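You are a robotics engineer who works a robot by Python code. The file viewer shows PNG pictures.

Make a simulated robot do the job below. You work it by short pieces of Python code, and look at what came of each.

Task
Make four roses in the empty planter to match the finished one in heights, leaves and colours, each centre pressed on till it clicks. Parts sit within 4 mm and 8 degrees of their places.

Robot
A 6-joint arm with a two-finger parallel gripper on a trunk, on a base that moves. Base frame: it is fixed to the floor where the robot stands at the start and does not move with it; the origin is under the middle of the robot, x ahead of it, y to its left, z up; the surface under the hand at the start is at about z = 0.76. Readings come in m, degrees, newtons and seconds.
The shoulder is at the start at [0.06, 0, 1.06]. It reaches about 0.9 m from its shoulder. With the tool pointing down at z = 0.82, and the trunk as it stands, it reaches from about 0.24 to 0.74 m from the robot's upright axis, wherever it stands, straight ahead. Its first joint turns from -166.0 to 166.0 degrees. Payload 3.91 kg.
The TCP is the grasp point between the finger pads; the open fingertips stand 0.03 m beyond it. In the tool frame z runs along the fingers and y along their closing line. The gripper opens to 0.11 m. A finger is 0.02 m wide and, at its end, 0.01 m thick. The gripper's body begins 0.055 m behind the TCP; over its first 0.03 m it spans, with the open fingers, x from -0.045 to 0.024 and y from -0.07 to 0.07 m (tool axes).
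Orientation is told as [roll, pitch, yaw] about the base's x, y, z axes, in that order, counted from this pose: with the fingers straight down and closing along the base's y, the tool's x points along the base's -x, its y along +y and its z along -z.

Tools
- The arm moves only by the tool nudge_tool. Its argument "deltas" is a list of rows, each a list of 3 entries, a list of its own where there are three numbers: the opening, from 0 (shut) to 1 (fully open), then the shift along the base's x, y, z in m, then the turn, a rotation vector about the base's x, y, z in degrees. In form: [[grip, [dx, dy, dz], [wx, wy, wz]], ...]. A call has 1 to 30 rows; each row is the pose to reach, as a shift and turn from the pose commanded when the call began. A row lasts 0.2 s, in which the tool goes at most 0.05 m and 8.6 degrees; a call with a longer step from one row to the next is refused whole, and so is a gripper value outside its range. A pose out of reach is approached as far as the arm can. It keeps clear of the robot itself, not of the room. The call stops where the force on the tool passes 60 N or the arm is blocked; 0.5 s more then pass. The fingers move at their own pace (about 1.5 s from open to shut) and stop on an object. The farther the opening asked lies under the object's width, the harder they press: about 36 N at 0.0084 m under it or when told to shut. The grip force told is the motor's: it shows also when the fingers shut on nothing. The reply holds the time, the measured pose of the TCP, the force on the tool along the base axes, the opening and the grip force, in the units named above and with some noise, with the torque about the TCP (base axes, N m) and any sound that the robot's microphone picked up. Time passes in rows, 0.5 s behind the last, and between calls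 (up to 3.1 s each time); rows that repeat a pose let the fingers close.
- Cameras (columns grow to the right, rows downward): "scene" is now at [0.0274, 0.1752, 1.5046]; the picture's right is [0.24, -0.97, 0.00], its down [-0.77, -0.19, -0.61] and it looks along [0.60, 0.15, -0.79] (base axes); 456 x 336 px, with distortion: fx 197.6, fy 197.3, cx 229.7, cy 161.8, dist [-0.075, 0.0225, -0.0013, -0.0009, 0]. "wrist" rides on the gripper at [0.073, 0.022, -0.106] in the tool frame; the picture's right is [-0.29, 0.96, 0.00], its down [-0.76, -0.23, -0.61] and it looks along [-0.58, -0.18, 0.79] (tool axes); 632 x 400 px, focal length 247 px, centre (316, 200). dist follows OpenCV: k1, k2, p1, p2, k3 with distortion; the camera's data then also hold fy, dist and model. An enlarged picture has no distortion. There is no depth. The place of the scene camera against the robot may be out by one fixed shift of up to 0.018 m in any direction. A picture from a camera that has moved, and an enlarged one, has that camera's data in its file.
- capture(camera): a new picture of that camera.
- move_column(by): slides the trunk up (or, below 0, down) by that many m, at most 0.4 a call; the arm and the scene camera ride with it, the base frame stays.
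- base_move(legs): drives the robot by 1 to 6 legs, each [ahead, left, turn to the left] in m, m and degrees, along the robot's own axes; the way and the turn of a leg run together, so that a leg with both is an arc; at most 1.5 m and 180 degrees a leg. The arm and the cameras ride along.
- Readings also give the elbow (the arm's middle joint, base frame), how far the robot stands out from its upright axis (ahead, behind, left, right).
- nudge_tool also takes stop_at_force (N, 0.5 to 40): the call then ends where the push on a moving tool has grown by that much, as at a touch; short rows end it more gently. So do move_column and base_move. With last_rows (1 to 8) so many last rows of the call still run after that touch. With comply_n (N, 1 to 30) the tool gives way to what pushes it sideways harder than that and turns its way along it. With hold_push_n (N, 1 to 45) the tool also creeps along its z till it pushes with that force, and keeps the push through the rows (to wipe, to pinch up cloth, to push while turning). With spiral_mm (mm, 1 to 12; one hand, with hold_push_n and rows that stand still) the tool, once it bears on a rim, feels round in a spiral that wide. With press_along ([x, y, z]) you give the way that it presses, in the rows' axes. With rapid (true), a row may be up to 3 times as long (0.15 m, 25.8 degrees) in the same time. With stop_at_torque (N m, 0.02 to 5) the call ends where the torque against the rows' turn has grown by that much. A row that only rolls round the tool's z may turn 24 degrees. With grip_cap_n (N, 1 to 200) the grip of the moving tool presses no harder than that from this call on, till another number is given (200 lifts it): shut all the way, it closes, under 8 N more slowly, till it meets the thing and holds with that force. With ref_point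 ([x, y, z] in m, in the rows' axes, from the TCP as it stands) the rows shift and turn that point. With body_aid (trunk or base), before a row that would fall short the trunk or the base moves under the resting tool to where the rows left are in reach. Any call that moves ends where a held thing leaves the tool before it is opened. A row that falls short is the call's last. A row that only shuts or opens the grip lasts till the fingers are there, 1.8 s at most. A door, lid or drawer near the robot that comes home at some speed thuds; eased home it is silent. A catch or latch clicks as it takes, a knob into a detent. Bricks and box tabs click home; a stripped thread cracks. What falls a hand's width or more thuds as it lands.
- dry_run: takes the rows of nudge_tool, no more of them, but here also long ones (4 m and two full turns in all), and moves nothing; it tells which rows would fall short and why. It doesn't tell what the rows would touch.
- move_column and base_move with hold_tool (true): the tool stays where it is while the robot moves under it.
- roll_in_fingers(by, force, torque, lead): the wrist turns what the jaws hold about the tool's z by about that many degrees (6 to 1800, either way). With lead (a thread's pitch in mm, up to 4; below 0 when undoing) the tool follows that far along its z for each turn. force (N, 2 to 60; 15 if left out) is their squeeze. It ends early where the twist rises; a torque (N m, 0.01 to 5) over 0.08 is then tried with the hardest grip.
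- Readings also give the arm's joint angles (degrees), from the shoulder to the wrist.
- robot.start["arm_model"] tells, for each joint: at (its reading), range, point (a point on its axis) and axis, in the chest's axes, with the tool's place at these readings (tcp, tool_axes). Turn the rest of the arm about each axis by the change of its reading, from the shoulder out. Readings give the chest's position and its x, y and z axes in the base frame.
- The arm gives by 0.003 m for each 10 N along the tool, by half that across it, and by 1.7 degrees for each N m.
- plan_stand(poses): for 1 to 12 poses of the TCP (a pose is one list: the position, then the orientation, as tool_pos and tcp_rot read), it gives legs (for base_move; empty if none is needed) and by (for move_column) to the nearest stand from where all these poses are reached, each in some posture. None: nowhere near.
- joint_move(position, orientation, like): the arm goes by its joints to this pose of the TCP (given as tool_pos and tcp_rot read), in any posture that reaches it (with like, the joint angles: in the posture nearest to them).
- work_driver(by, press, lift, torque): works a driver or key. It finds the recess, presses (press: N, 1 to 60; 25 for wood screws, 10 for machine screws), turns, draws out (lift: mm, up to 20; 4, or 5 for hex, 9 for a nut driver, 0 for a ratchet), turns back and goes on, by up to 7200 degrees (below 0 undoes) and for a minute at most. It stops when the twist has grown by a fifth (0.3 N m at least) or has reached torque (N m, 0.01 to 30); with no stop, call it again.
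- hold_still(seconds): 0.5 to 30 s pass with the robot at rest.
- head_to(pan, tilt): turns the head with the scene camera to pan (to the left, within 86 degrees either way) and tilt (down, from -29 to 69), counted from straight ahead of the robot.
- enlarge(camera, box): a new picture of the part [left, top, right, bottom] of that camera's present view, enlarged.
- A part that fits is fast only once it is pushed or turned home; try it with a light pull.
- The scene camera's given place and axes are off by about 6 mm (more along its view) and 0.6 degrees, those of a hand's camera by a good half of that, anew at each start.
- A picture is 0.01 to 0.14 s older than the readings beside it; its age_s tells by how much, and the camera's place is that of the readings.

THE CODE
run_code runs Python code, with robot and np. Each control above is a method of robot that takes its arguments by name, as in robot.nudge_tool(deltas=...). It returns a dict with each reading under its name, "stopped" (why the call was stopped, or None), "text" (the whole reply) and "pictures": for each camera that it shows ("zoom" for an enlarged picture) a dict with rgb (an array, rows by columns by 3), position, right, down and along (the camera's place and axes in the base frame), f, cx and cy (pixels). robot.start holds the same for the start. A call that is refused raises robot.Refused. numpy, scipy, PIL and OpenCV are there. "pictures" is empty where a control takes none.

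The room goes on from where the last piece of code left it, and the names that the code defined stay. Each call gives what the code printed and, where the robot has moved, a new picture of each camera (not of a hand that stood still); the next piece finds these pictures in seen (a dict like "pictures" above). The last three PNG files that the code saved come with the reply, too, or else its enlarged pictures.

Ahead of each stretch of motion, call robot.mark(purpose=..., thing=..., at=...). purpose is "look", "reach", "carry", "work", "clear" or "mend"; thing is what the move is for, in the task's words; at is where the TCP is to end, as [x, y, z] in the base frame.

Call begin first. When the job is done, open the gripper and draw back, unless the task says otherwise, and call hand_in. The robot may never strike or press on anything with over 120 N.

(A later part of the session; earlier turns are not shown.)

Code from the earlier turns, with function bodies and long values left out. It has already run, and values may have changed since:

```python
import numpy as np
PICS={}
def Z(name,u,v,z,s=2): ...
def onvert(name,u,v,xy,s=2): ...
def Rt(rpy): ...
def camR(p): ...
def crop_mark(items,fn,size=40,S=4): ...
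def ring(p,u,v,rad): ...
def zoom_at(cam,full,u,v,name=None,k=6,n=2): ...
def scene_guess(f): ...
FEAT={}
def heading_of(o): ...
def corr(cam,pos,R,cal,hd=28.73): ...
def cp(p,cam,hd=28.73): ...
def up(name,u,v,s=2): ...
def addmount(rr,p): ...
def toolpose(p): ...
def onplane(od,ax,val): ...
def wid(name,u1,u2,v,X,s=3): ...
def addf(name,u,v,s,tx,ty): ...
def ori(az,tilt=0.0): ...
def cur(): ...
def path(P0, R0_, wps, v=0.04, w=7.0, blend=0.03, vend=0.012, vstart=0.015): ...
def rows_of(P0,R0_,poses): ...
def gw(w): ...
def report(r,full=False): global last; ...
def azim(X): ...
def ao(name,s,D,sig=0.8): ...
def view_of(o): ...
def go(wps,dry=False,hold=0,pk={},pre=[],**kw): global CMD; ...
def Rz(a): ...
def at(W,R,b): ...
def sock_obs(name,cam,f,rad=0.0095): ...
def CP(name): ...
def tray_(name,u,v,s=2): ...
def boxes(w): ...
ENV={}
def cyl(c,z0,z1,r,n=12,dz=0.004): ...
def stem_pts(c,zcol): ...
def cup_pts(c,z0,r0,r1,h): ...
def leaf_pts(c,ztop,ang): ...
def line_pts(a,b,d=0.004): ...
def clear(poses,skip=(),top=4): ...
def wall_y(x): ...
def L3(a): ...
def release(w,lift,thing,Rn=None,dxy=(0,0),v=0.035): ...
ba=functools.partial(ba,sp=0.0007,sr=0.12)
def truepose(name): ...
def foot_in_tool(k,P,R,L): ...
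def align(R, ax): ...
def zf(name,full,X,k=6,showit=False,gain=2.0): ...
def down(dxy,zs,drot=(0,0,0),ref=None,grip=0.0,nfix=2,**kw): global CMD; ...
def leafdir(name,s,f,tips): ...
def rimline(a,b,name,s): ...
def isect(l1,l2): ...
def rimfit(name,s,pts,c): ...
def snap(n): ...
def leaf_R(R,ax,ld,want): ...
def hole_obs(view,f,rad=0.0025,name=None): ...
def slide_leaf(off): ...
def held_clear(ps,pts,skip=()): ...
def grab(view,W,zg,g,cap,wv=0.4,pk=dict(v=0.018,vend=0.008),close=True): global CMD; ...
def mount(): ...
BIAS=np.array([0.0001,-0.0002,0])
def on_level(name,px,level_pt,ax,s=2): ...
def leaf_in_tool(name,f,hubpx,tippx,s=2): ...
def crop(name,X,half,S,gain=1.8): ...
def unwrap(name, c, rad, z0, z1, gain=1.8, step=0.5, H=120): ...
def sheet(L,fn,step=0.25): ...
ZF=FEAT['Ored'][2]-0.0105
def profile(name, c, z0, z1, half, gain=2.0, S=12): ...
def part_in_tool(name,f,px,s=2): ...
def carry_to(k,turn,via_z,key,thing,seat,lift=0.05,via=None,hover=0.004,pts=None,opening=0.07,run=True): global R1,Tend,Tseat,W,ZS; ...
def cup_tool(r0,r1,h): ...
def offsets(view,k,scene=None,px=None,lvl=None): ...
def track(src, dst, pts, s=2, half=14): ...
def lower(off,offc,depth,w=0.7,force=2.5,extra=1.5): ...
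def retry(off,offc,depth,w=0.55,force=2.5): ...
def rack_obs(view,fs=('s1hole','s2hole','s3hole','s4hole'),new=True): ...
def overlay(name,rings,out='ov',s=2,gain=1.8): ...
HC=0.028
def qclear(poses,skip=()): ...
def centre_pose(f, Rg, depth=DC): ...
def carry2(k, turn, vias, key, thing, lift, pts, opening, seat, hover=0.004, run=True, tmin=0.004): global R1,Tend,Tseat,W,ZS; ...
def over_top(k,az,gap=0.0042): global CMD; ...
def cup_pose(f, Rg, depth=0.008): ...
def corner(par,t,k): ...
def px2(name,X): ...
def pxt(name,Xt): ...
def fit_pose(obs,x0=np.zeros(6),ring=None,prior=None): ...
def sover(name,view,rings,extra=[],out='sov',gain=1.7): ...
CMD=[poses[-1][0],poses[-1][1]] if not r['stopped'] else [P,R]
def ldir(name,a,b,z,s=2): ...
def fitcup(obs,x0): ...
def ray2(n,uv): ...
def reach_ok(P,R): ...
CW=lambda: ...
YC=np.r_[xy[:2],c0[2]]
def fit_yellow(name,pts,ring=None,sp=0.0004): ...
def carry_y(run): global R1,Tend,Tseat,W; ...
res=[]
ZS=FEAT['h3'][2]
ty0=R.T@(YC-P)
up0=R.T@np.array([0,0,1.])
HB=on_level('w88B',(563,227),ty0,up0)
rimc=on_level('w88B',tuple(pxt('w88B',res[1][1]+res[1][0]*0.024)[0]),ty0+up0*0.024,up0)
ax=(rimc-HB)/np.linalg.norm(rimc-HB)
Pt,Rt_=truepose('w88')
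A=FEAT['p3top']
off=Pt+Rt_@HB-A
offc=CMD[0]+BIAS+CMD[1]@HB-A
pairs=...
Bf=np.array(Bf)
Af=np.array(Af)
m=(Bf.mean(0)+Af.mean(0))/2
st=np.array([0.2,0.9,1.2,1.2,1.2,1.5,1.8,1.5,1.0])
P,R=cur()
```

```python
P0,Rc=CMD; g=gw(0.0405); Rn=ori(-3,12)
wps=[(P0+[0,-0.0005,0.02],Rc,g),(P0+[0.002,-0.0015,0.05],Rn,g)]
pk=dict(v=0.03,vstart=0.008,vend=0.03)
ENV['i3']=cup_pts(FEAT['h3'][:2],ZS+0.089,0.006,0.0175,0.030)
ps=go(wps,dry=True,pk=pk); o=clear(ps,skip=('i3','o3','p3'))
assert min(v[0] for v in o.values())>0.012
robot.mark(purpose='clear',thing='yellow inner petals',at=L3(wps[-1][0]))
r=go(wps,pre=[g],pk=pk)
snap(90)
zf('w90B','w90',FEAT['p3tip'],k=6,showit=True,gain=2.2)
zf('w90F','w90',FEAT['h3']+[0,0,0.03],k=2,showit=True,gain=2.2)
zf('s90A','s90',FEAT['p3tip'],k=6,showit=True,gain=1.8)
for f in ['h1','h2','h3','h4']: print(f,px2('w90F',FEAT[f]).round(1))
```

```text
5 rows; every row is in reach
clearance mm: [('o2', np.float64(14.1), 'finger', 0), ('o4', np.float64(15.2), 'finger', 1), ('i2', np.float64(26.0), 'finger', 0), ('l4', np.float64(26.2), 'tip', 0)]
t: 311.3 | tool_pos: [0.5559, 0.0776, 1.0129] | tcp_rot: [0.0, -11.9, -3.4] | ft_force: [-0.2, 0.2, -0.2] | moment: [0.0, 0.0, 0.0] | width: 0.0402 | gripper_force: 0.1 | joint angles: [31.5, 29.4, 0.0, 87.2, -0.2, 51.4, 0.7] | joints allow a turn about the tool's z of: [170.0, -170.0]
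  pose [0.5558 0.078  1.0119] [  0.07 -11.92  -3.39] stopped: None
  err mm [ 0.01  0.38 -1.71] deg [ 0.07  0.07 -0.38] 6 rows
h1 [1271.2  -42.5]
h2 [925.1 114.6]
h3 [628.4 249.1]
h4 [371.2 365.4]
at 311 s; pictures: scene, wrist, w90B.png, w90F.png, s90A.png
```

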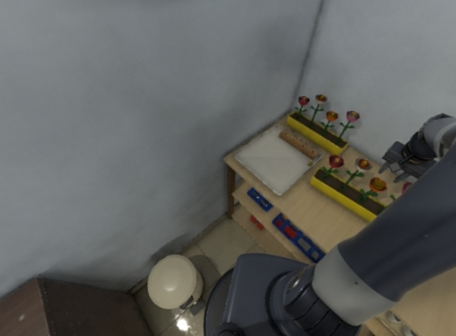

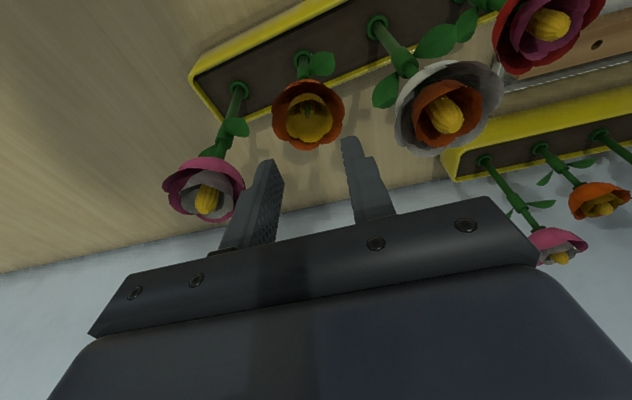

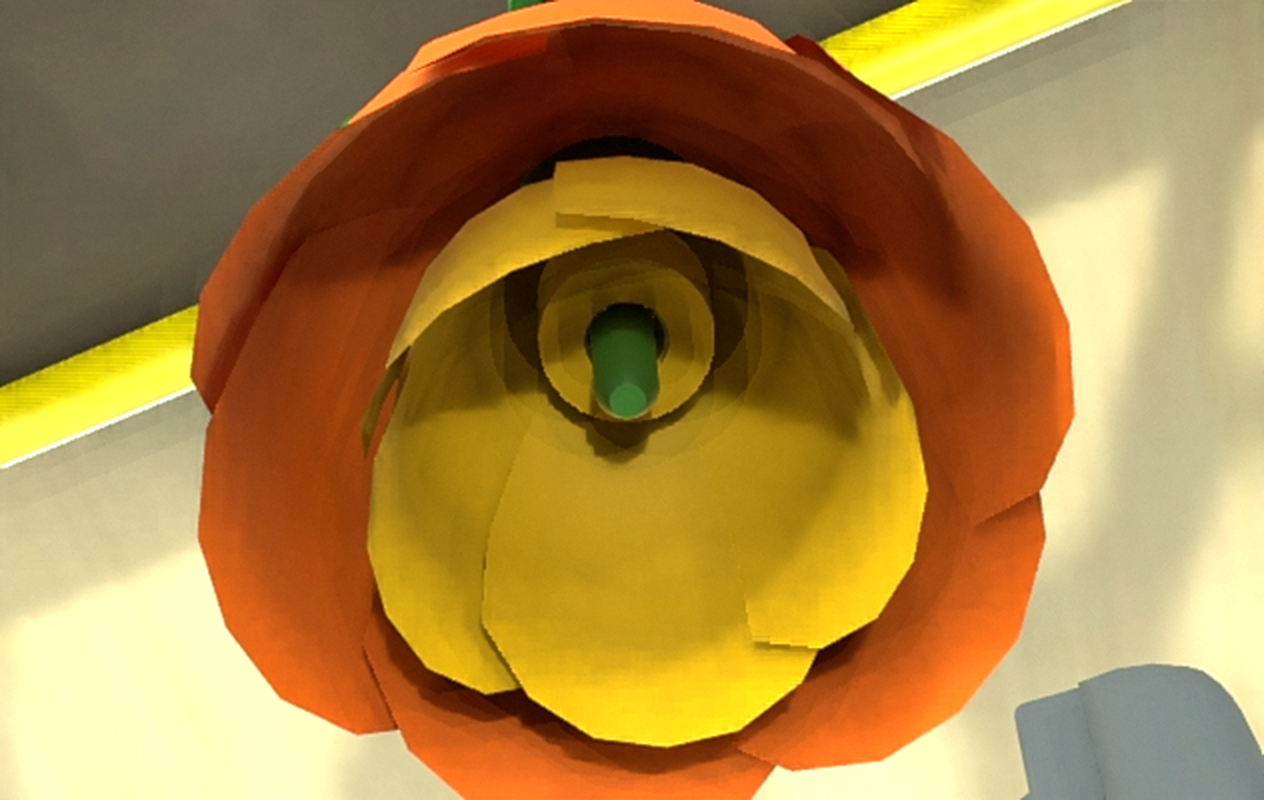

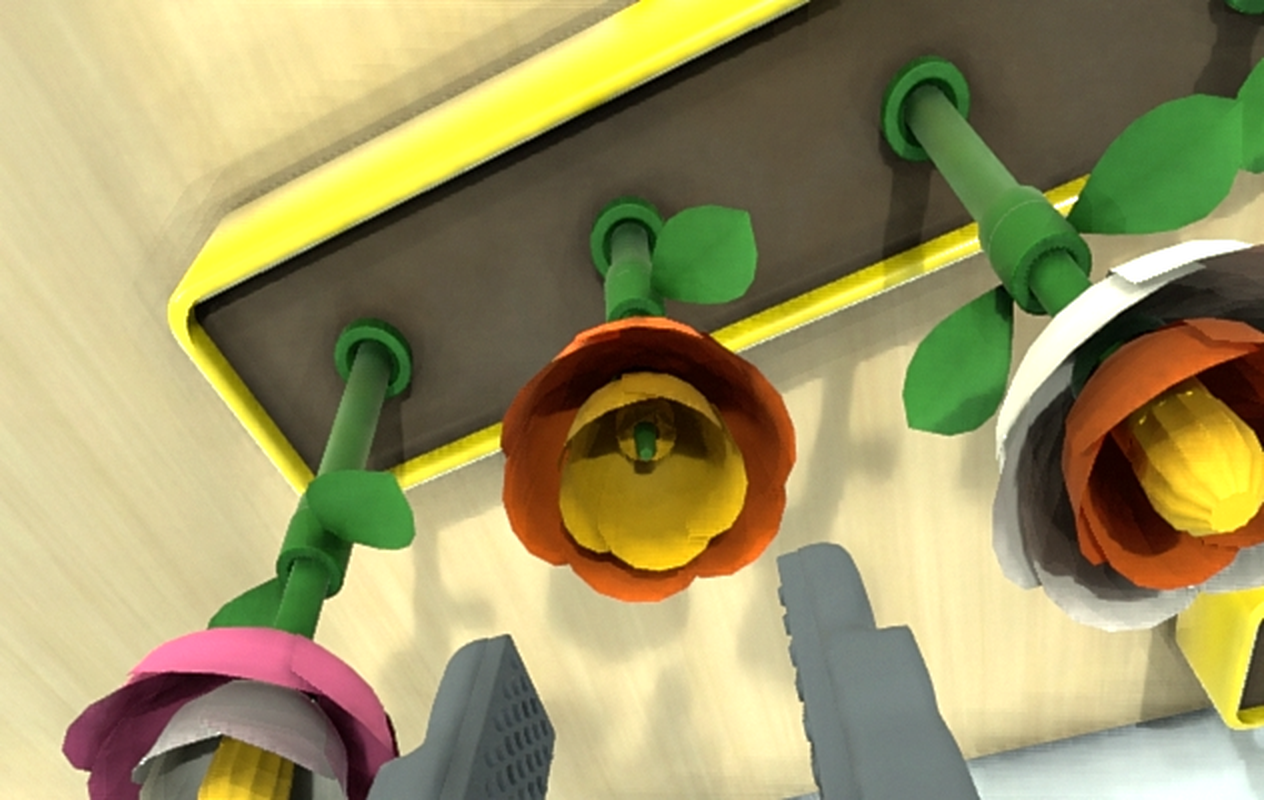

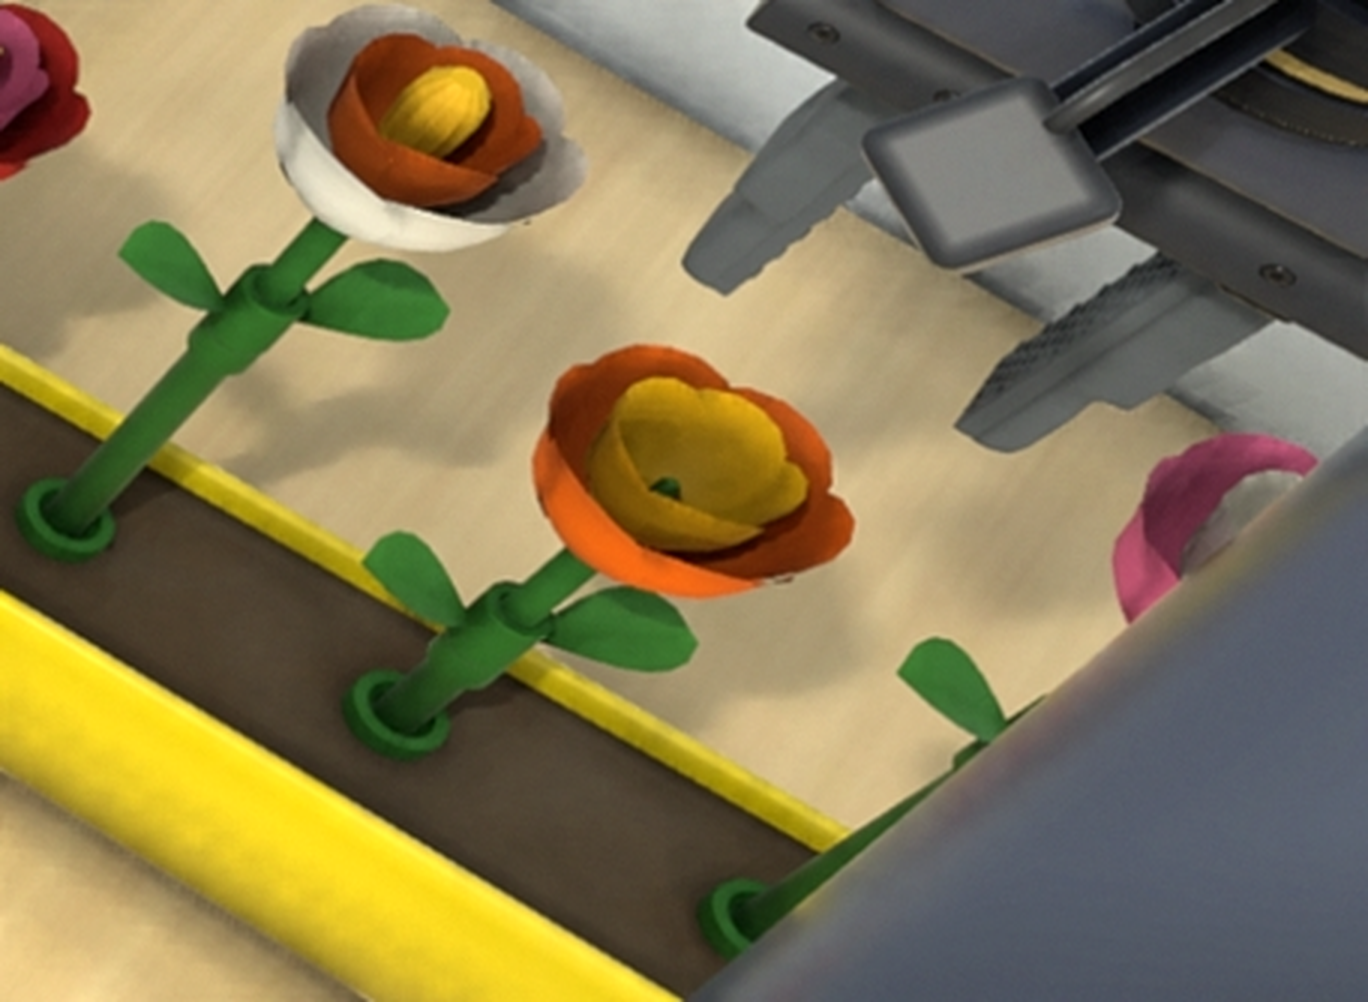

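```python
ao('w90F',2,{'h2':(927,112),'h3':(628,241),'h4':(373,362)},0.7); ba(verbose=False)
print('top',Z('w90B',627,399,FEAT['p3top'][2],2),FEAT['p3top'],'hub',(onvert('w90B',626,340,Z('w90B',627,399,FEAT['p3top'][2],2)[:2],2)[0]-ZS)*1e3)
ENV['c4']=cyl(FEAT['c4'][:2],ZF,FEAT['c4'][2],0.0072)
for az in (-30,-20,-10,0,10,20,30):
    Rg=ori(az,0); G=centre_pose('c4',Rg,0.0093)
    o=qclear([(G,Rg,gw(0.026)),(G+[0,0,0.025],Rg,gw(0.026)),(G+[0,0,0.06],Rg,gw(0.026))],skip=('c4',))
    print(az,[(k,round(float(v[0])*1e3,1),v[1]) for k,v in sorted(o.items(),key=lambda a:a[1][0])[:4]])
```

```text
top [0.5643 0.0775 0.9221] [0.5643 0.0774 0.9221] hub 97.60279068696886
-30 [('rim', 4.3, 'tip'), ('rack', 17.6, 'tip'), ('o1', 20.3, 'body2'), ('planter', 25.2, 'finger')]
-20 [('rim', 4.3, 'tip'), ('o1', 17.7, 'body2'), ('rack', 20.7, 'tip'), ('planter', 25.4, 'finger')]
-10 [('rim', 4.3, 'tip'), ('o1', 12.4, 'body2'), ('planter', 24.1, 'finger'), ('i1', 24.2, 'body2')]
0 [('rim', 4.3, 'tip'), ('o1', 9.6, 'body2'), ('i1', 21.4, 'body2'), ('planter', 24.0, 'finger')]
10 [('rim', 4.3, 'tip'), ('o1', 12.5, 'body2'), ('i1', 24.5, 'body2'), ('planter', 26.0, 'finger')]
20 [('rim', 4.3, 'tip'), ('o1', 18.4, 'wrist'), ('rack', 23.8, 'tip'), ('i1', 26.2, 'wrist')]
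30 [('rim', 4.3, 'tip'), ('o1', 18.0, 'camera'), ('rack', 21.0, 'tip'), ('i1', 29.9, 'camera')]
at 311 s; pictures: none, as the robot has not moved
```

```python
Rg=ori(22,0); G=centre_pose('c4',Rg,0.0093); H=G+[0,0,0.025]; P0,Rc=CMD
wps=[(np.array([0.562,0.092,1.058]),ori(0,8),gw(0.034)),(np.array([0.585,0.19,1.058]),ori(8,4),gw(0.028)),(np.array([0.618,0.328,0.985]),Rg,gw(0.027)),(H,Rg,gw(0.027))]
ps=go(wps,dry=True); o=clear(ps,top=6)
assert min(v[0] for v in o.values())>0.014
robot.mark(purpose='reach',thing='yellow centre',at=L3(G))
r=go(wps,hold=1)
snap(91)
zf('w91A','w91',FEAT['c4']-[0,0,0.008],k=6,showit=True,gain=2.0)
zf('w91F','w91',FEAT['h1'],k=4,showit=True,gain=2.4)
print(px2('w91A',FEAT['c4']),px2('w91F',FEAT['h1']))
```

```text
14 rows; every row is in reach
clearance mm: [('c4', np.float64(16.3), 'tip', 13), ('o1', np.float64(22.3), 'body2', 12), ('o2', np.float64(24.2), 'tip', 0), ('rack', np.float64(27.9), 'tip', 13), ('rim', np.float64(29.3), 'tip', 13), ('planter', np.float64(31.7), 'tip', 12)]
t: 314.5 | tool_pos: [0.6209, 0.3311, 0.8373] | tcp_rot: [-0.1, 0.0, 21.7] | ft_force: [-0.8, -0.2, -0.2] | moment: [0.02, 0.04, 0.02] | width: 0.0273 | gripper_force: 0.0 | joint angles: [5.9, 65.2, 0.0, 55.6, -0.2, 59.0, 1.2] | joints allow a turn about the tool's z of: [170.0, -170.0]
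  pose [0.6208 0.3307 0.8367] [-0.14 -0.07 21.68] stopped: None
  err mm [ 1.49  0.76 -0.04] deg [-0.1  -0.12 -0.32] 15 rows
[627.787  458.1903] [634.7394 248.2007]
at 315 s; pictures: scene, wrist, w91A.png, w91F.png
```

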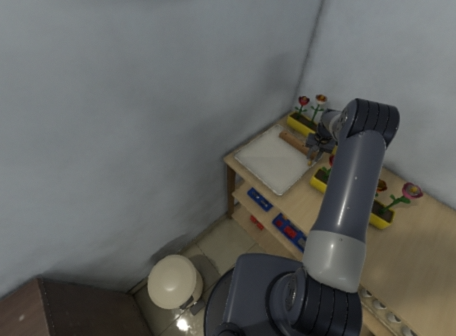

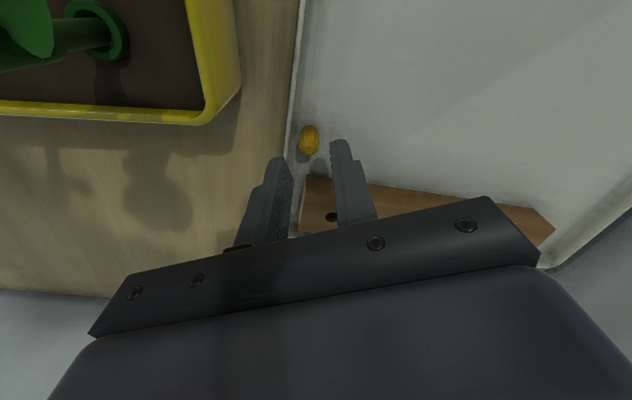

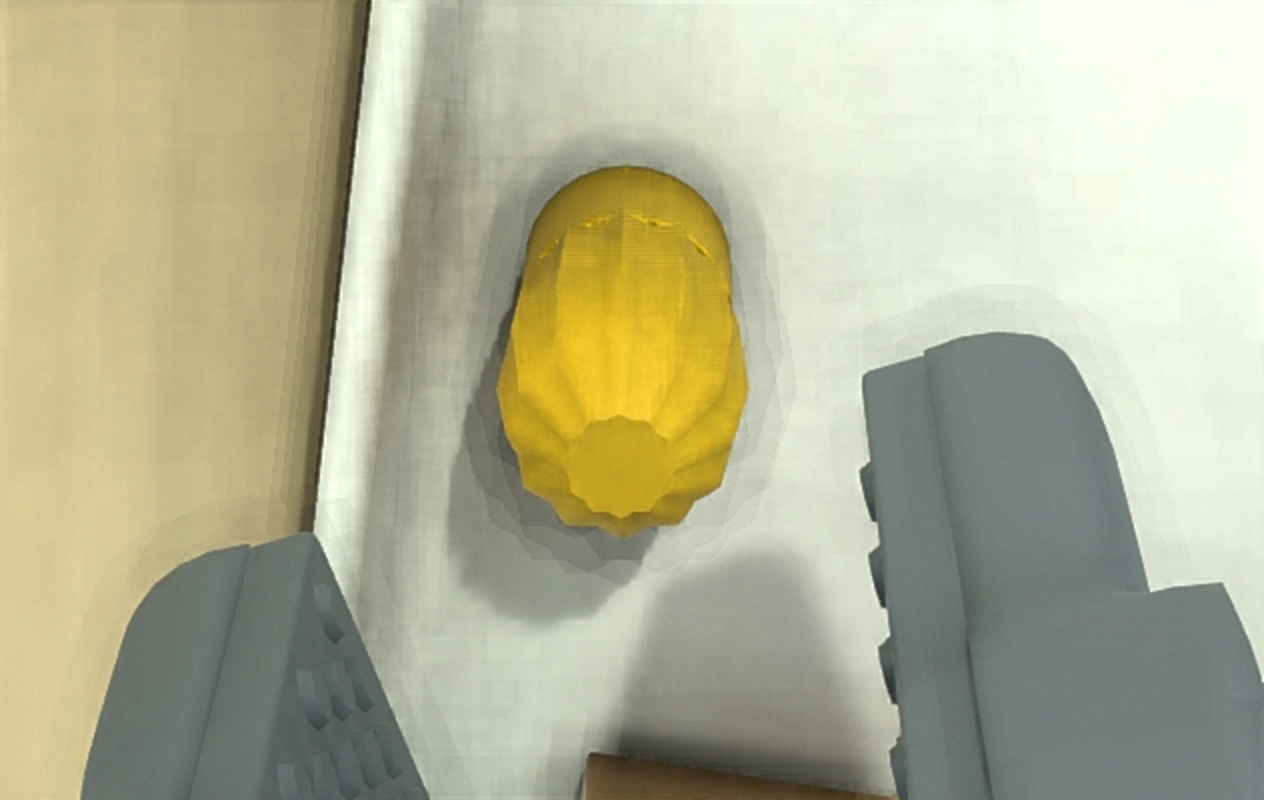

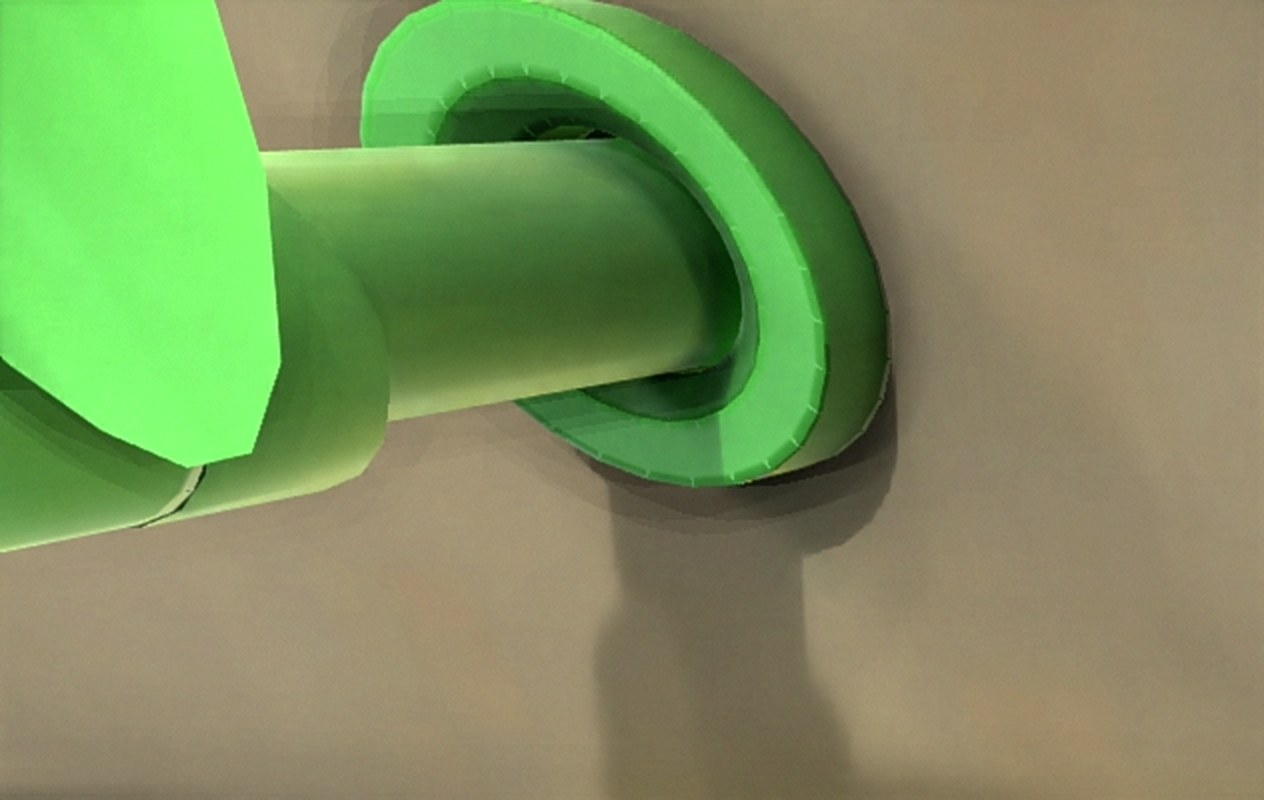

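```python
ao('w91A',2,{'c4':(620,466)},0.8); ao('w91F',2,{'h1':(600,246)},6.0); ba(verbose=False)
print(FEAT['c4'])
r=grab('w91',FEAT['c4']-[0,0,0.0093],0.0296,gw(0.026),18,wv=0.5)
snap(92)
zf('w92A','w92',FEAT['c4']-[0,0,0.012],k=6,showit=True,gain=2.0)
zf('w92F','w92',FEAT['rkN'],k=5,showit=True,gain=2.2)
zf('w92G','w92',FEAT['h1'],k=4,showit=True,gain=2.2)
print(px2('w92A',FEAT['c4']),px2('w92F',FEAT['rkN']),px2('w92G',FEAT['h1']))
```

```text
[0.6195 0.3298 0.7915]
true-cmd [ 1.4695  1.1603 -0.8871] shift [ -0.6814  -0.6352 -24.5556]
clearance mm: [('rim', np.float64(4.7), 'tip', 2), ('c4', np.float64(5.3), 'tip', 1), ('o1', np.float64(18.6), 'wrist', 2), ('rack', np.float64(24.2), 'tip', 1)]
t: 316.5 | tool_pos: [0.6188, 0.33, 0.8117] | tcp_rot: [-0.1, 0.0, 21.7] | ft_force: [-0.5, -0.7, 0.4] | mean force: [0.0, 0.13, -0.05] | moment: [-0.02, 0.02, 0.01] | width: 0.0126 | gripper_force: 16.8 | joint angles: [5.9, 67.6, 0.0, 55.7, -0.2, 56.6, 1.2] | joints allow a turn about the tool's z of: [170.0, -170.0]
  pose [0.6205 0.3309 0.8112] [-0.14 -0.11 21.67] stopped: None
  err [ 1.8493  1.5995 -1.029 ]
[626.1792 520.1168] [748.5243 400.6489] [360.9916 300.4708]
at 316 s; pictures: scene, wrist, w92A.png, w92F.png, w92G.png
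```

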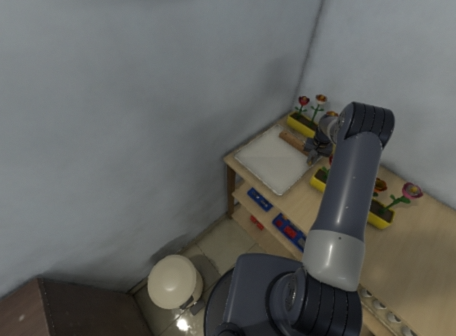

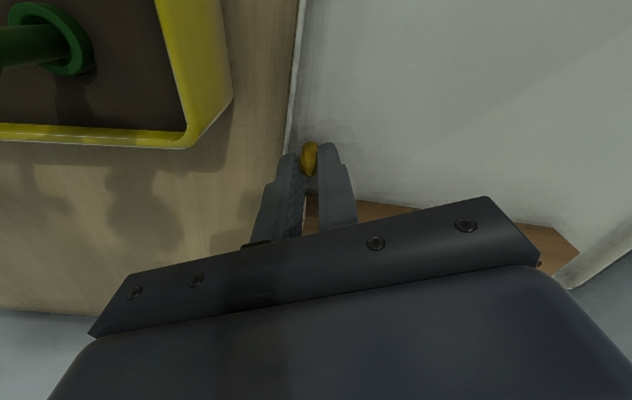

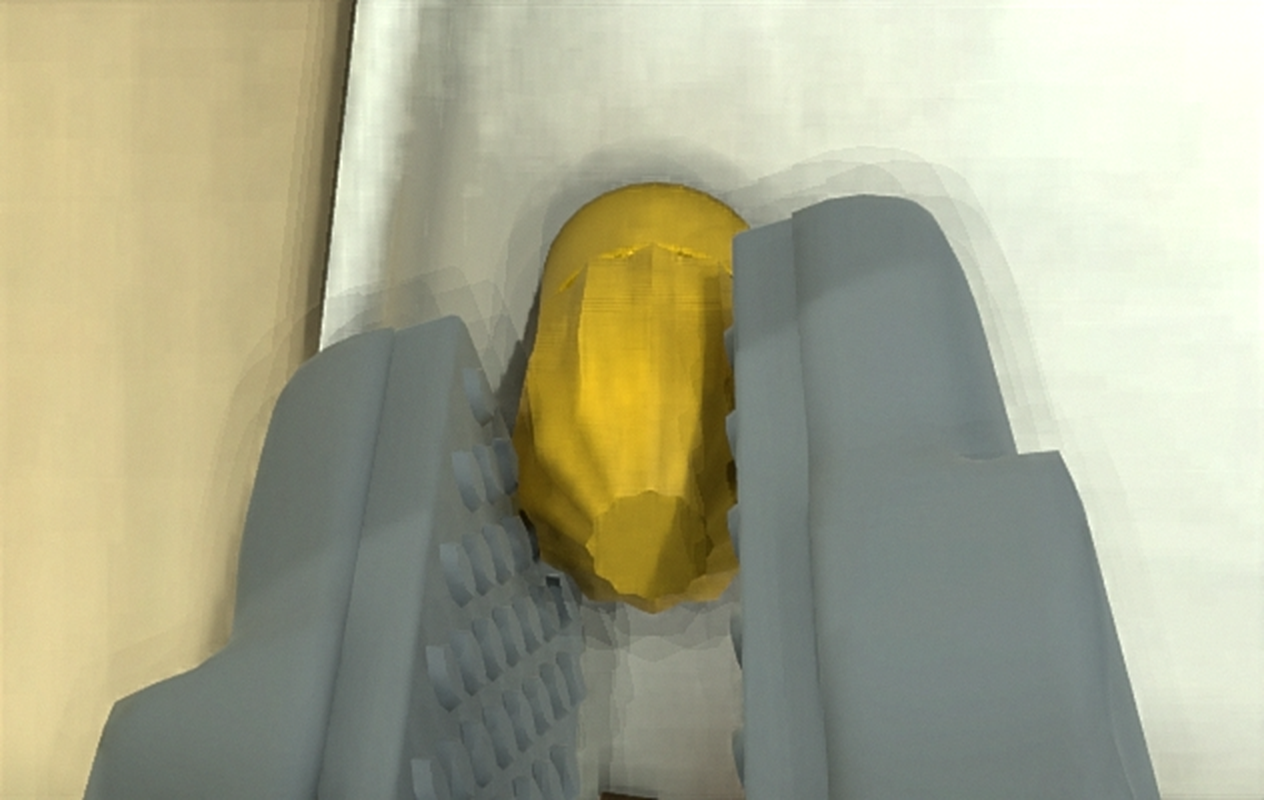

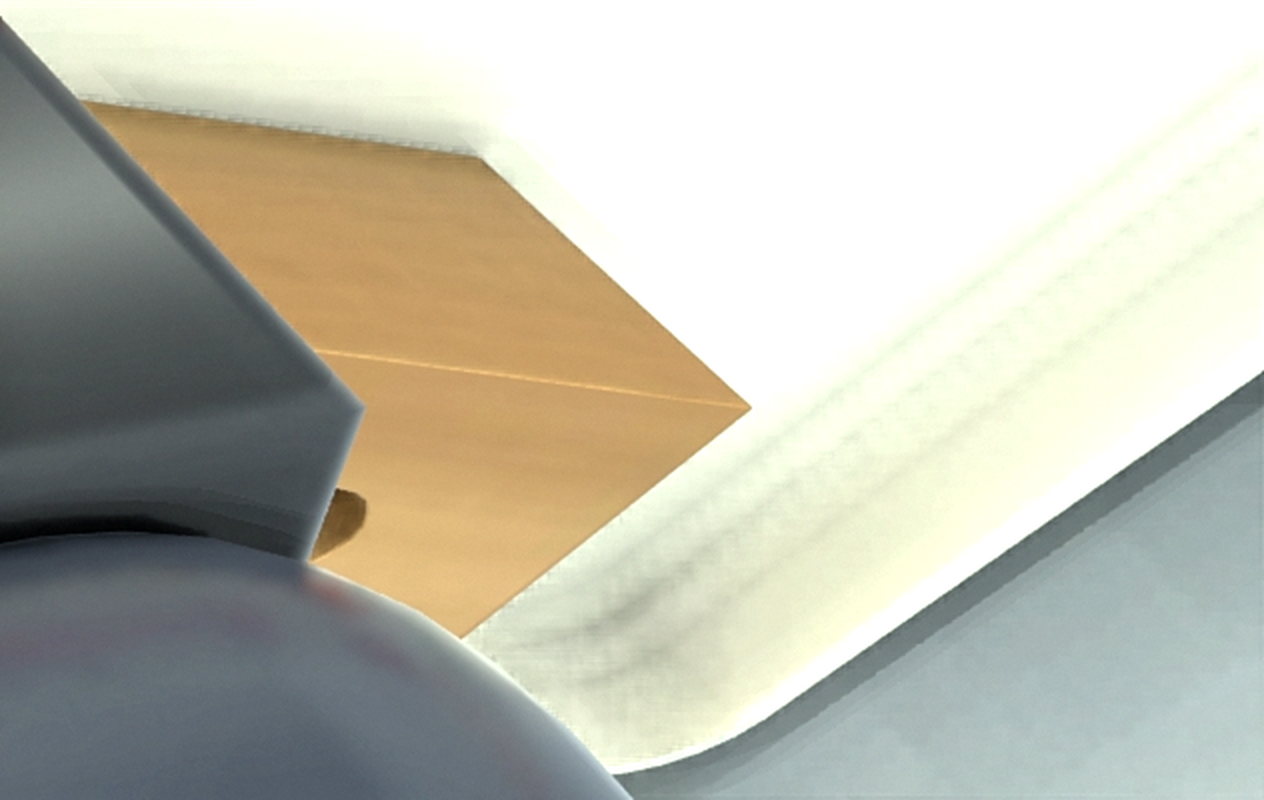

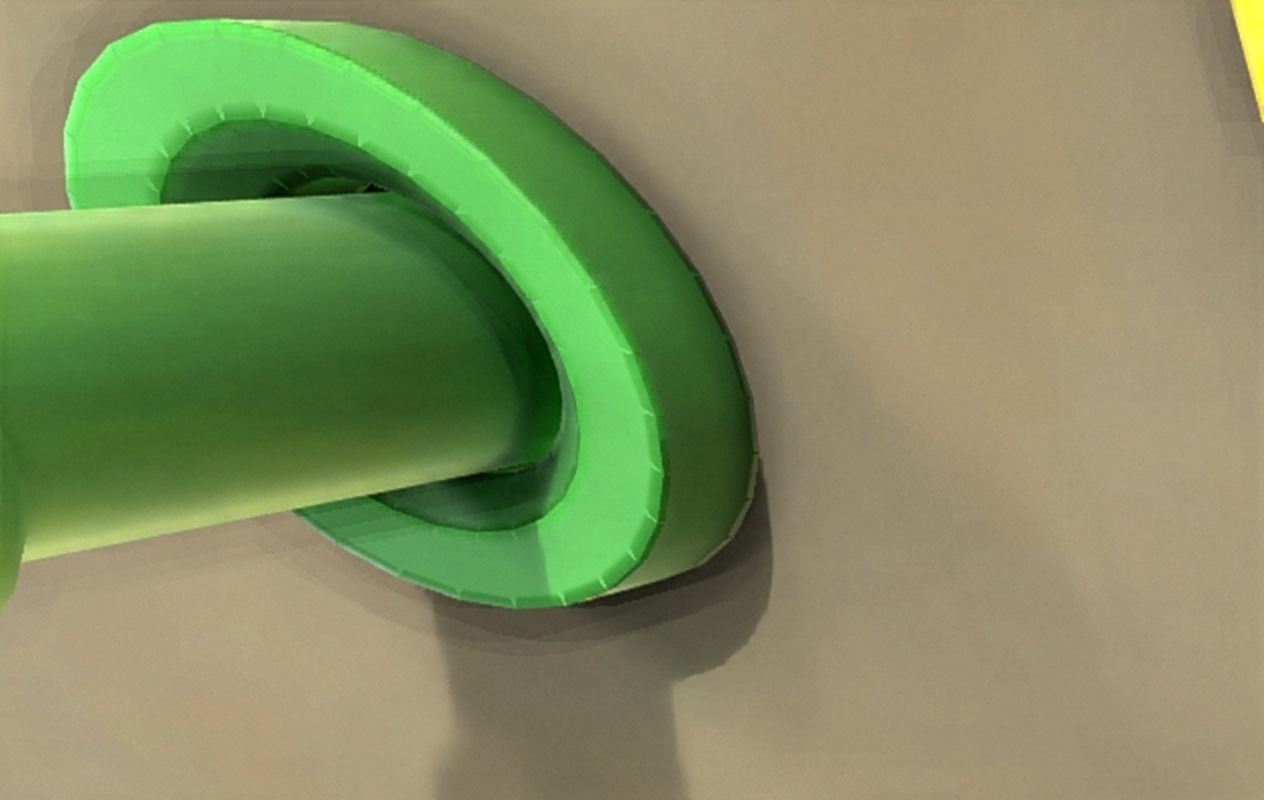

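```python
ao('w92F',2,{'rkN':(752,407)},1.5); ao('w92G',2,{'h1':(372,325)},6.0); ba(verbose=False)
hub,ax=part_in_tool('w92A','c4',(649,545)); HB=hub-ax*HC; HELDW=0.013
overlay('w92A',[(HB,0.0064),(hub,0.003),(HB+ax*0.0085,0.0064)],gain=2.0,out='ov0')
args=(3,-20,[([0.605,0.24,1.045],0.3),([0.585,0.16,1.075],0.6),([0.567,0.083,1.055],0.95)],'c4','yellow centre',np.array([0,0.0,0.14]),cup_tool(0.0064,0.0072,0.028),0.02,0.019)
ps=carry2(*args,run=False); print(np.array([p[0] for p in ps]).round(3))
```

```text
in tool [-0.142   0.0391 19.5556] expected [ 0.8032 -0.6185 19.556 ] axis [-0.0014 -0.0026 -1.    ]
16 rows; every row is in reach
clearance mm: [('i3', np.float64(8.0), 'tip', 15), ('o3', np.float64(15.1), 'tip', 15), ('rim', np.float64(20.5), 'tip', 0), ('p3', np.float64(21.3), 'tip', 15)]
clearance mm: [('i3', np.float64(-3.0), 'tip', 0), ('o3', np.float64(6.7), 'tip', 0), ('p3', np.float64(12.3), 'tip', 0), ('o4', np.float64(24.9), 'finger', 0)]
held part clearance mm: [('p3', 3.9), ('i3', 8.5), ('o3', 19.3), ('rim', 31.2)]
[[0.619 0.329 0.828]
 [0.619 0.329 0.855]
 [0.619 0.329 0.892]
 [0.619 0.329 0.931]
 [0.617 0.317 0.965]
 [0.613 0.29  0.993]
 [0.609 0.263 1.021]
 [0.604 0.235 1.046]
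 [0.595 0.2   1.06 ]
 [0.586 0.164 1.072]
 [0.577 0.127 1.067]
 [0.569 0.091 1.056]
 [0.568 0.084 1.026]
 [0.567 0.083 1.001]
 [0.565 0.08  0.983]
 [0.564 0.078 0.974]]
at 316 s; pictures: scene, wrist, ov0.png
```

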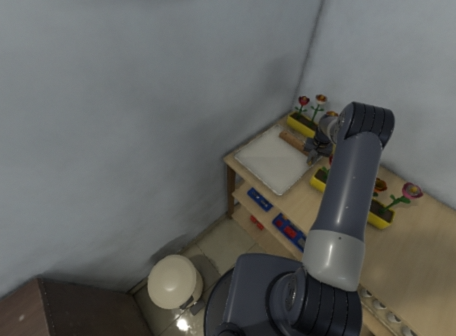

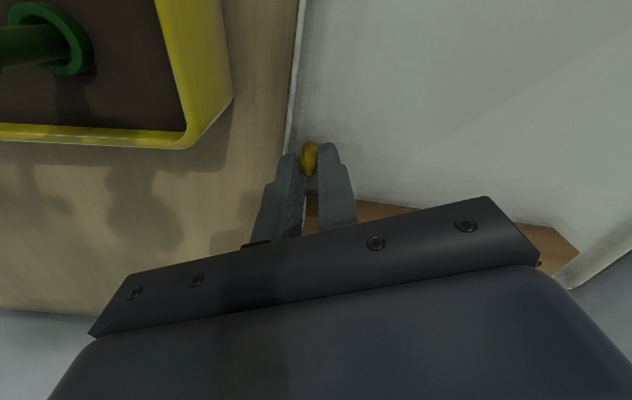

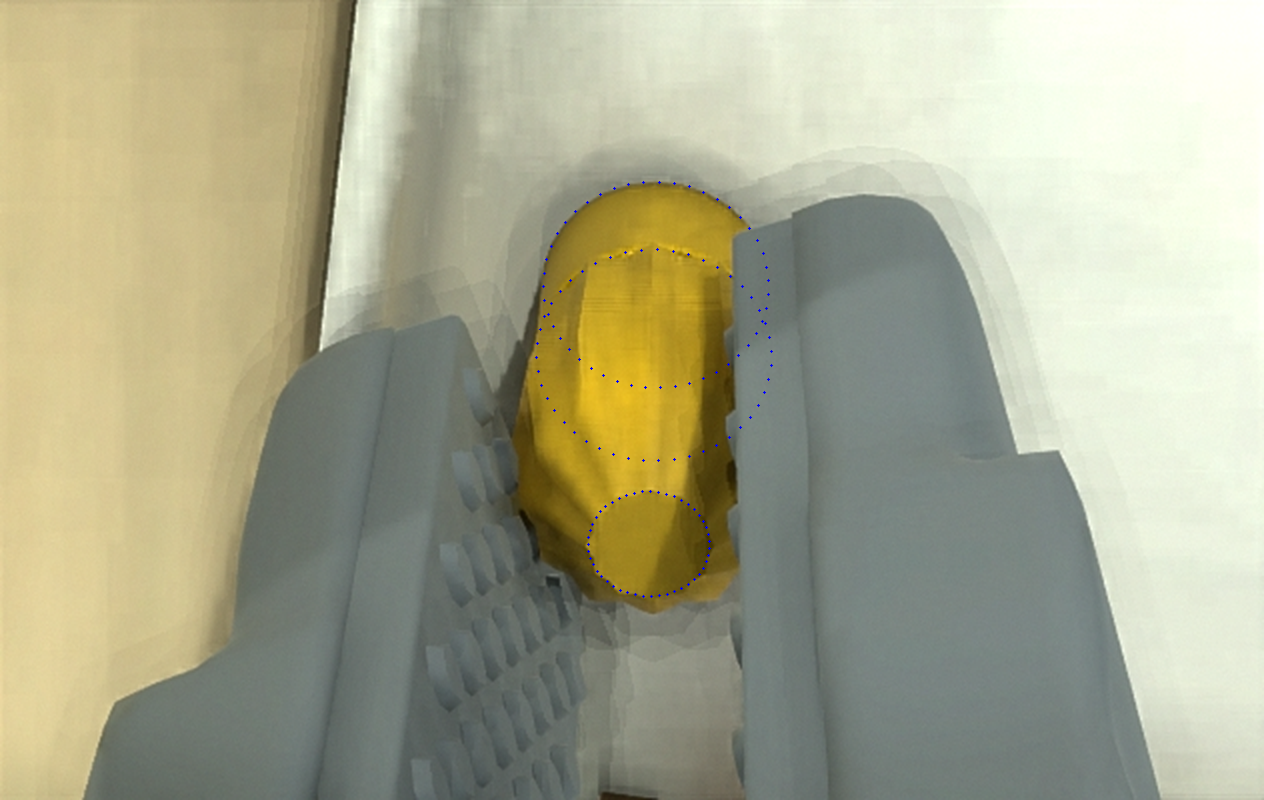

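```python
r=carry2(*args)
snap(93)
zf('w93A','w93',FEAT['p3tip']+[0,0,0.004],k=6,showit=False,gain=2.2)
overlay('w93A',[(HB,0.0064),(hub,0.003)],gain=2.4)
zf('w93F','w93',FEAT['h3'],k=2,showit=True,gain=2.2)
zf('s93A','s93',FEAT['p3tip'],k=6,showit=True,gain=1.6)
for f in ['h2','h3','h4']: print(f,px2('w93F',FEAT[f]).round(1))
```

```text
16 rows; every row is in reach
clearance mm: [('i3', np.float64(8.0), 'tip', 15), ('o3', np.float64(15.1), 'tip', 15), ('rim', np.float64(20.5), 'tip', 0), ('p3', np.float64(21.3), 'tip', 15)]
clearance mm: [('i3', np.float64(-3.0), 'tip', 0), ('o3', np.float64(6.7), 'tip', 0), ('p3', np.float64(12.3), 'tip', 0), ('o4', np.float64(24.9), 'finger', 0)]
held part clearance mm: [('p3', 3.9), ('i3', 8.5), ('o3', 19.3), ('rim', 31.2)]
t: 320.1 | tool_pos: [0.5629, 0.0753, 0.9741] | tcp_rot: [-0.2, 0.1, 1.8] | ft_force: [0.5, 0.4, 0.2] | mean force: [-0.3, -0.04, -0.3] | moment: [-0.01, 0.0, -0.02] | width: 0.0127 | gripper_force: 17.1 | joint angles: [31.5, 38.9, 0.0, 78.8, -0.3, 62.3, -4.6] | joints allow a turn about the tool's z of: [170.0, -160.0]
  pose [0.5627 0.0771 0.9737] [-0.2   0.1   1.77] stopped: None
  err mm [-1.05 -0.74 -0.3 ] deg [-0.05  0.17 -0.23] 18 rows
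h2 [948.3 304.7]
h3 [634.  401.2]
h4 [352.5 488. ]
at 320 s; pictures: scene, wrist, ov.png, w93F.png, s93A.png
```

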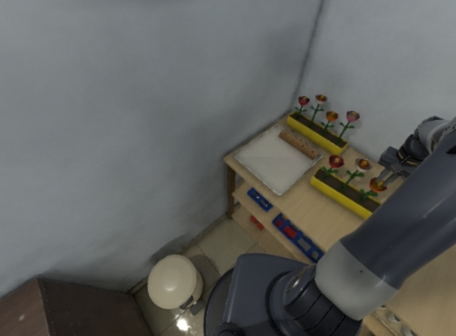

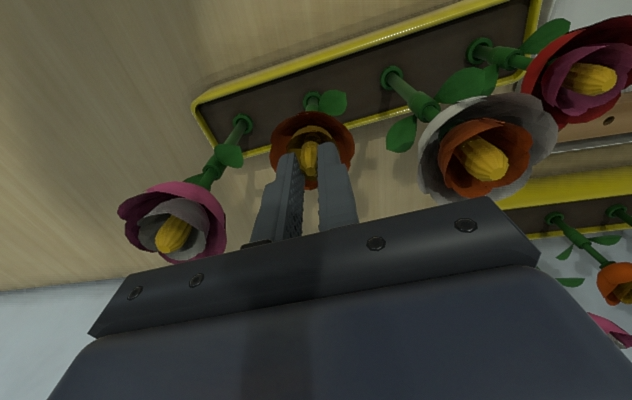

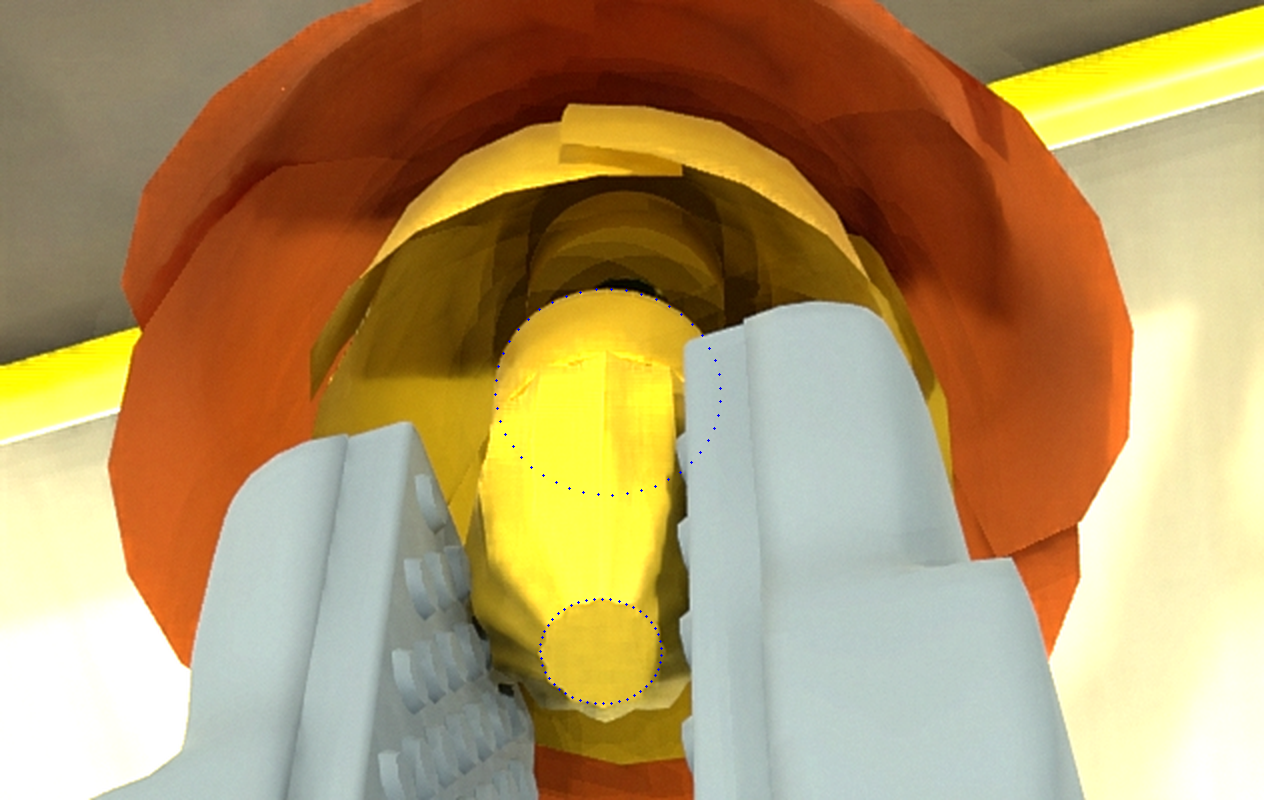

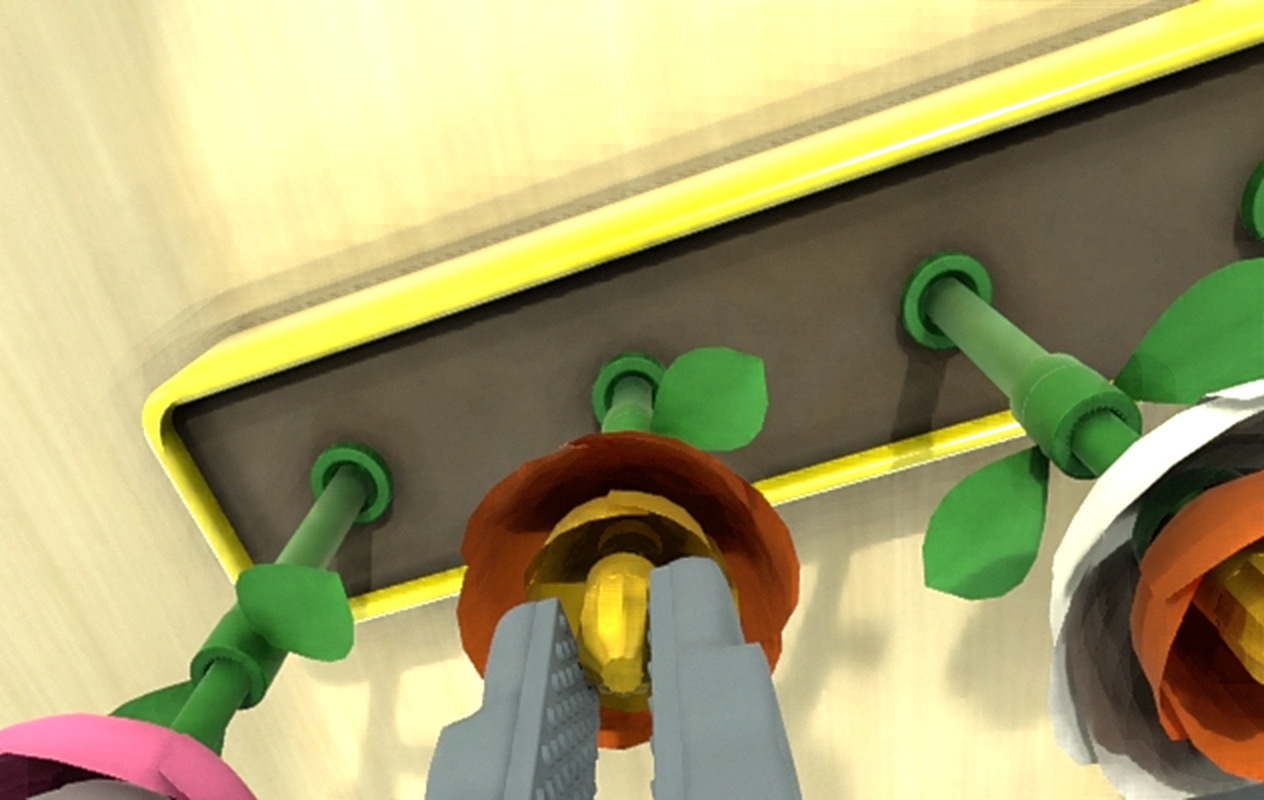

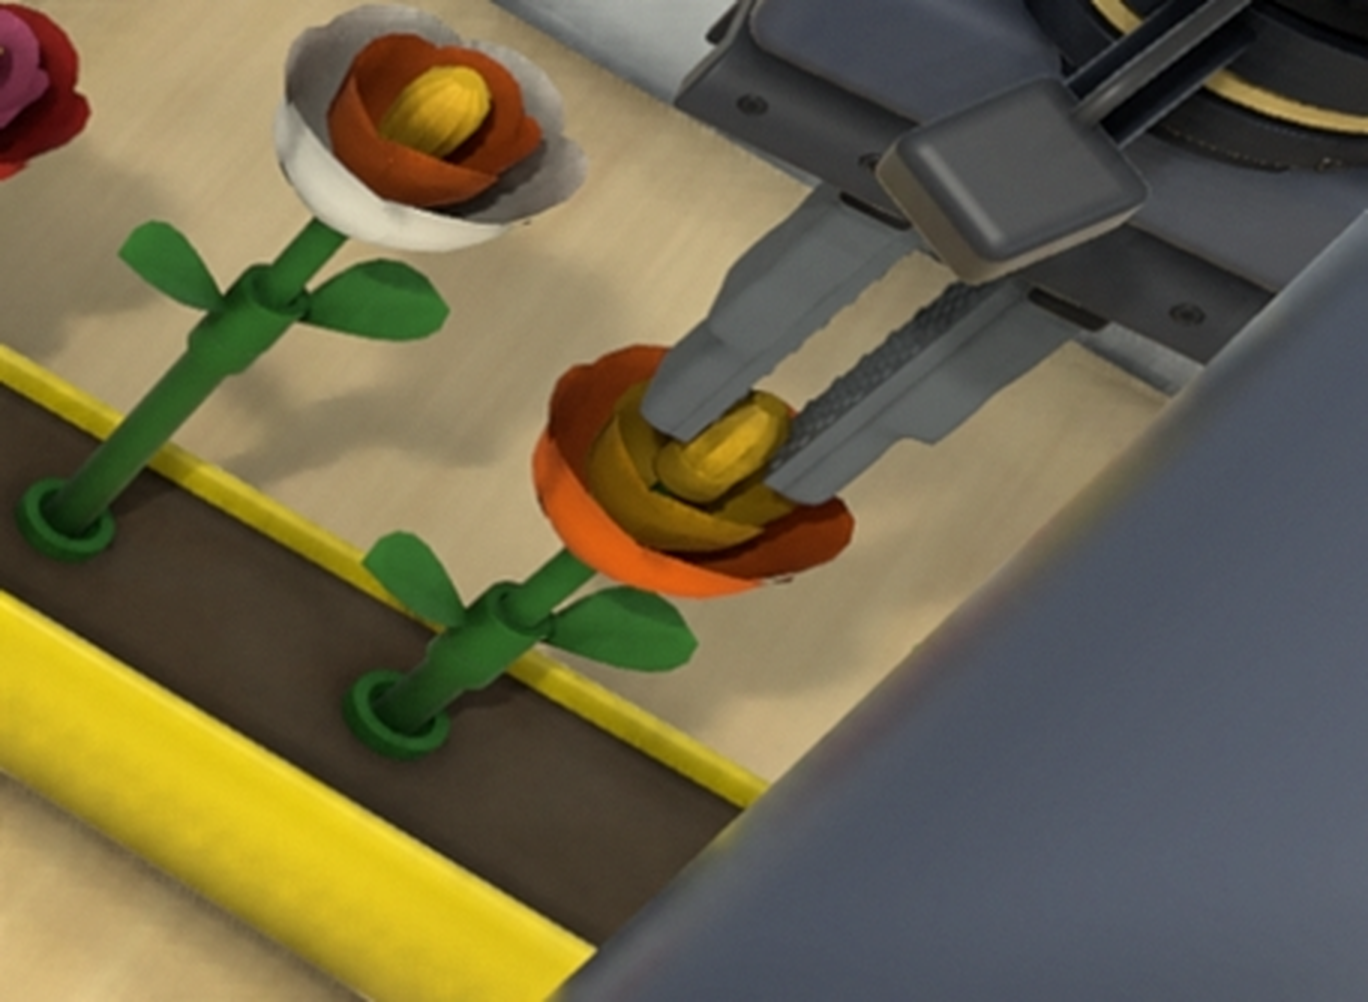

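```python
ao('w93F',2,{'h2':(948,302),'h3':(631,395),'h4':(350,486)},0.6); ba(verbose=False)
Pt,Rt_=truepose('w93'); A=FEAT['p3top']; off=Pt+Rt_@HB-A; offc=CMD[0]+BIAS+CMD[1]@HB-A
print('true-cmd',(Pt-CMD[0])*1e3,'seen',off*1e3,'commanded',offc*1e3)
for z in (0.097,0.098): print('hub',Z('w93A',626,320,ZS+z,2),A)
```

```text
true-cmd [-0.3149 -0.5608 -0.4008] seen [-0.8418 -0.2418  3.8955] commanded [-0.3409  0.1521  4.2965]
hub [0.5647 0.0778 0.914 ] [0.5643 0.0774 0.9222]
hub [0.5643 0.0779 0.915 ] [0.5643 0.0774 0.9222]
at 320 s; pictures: none, as the robot has not moved
```

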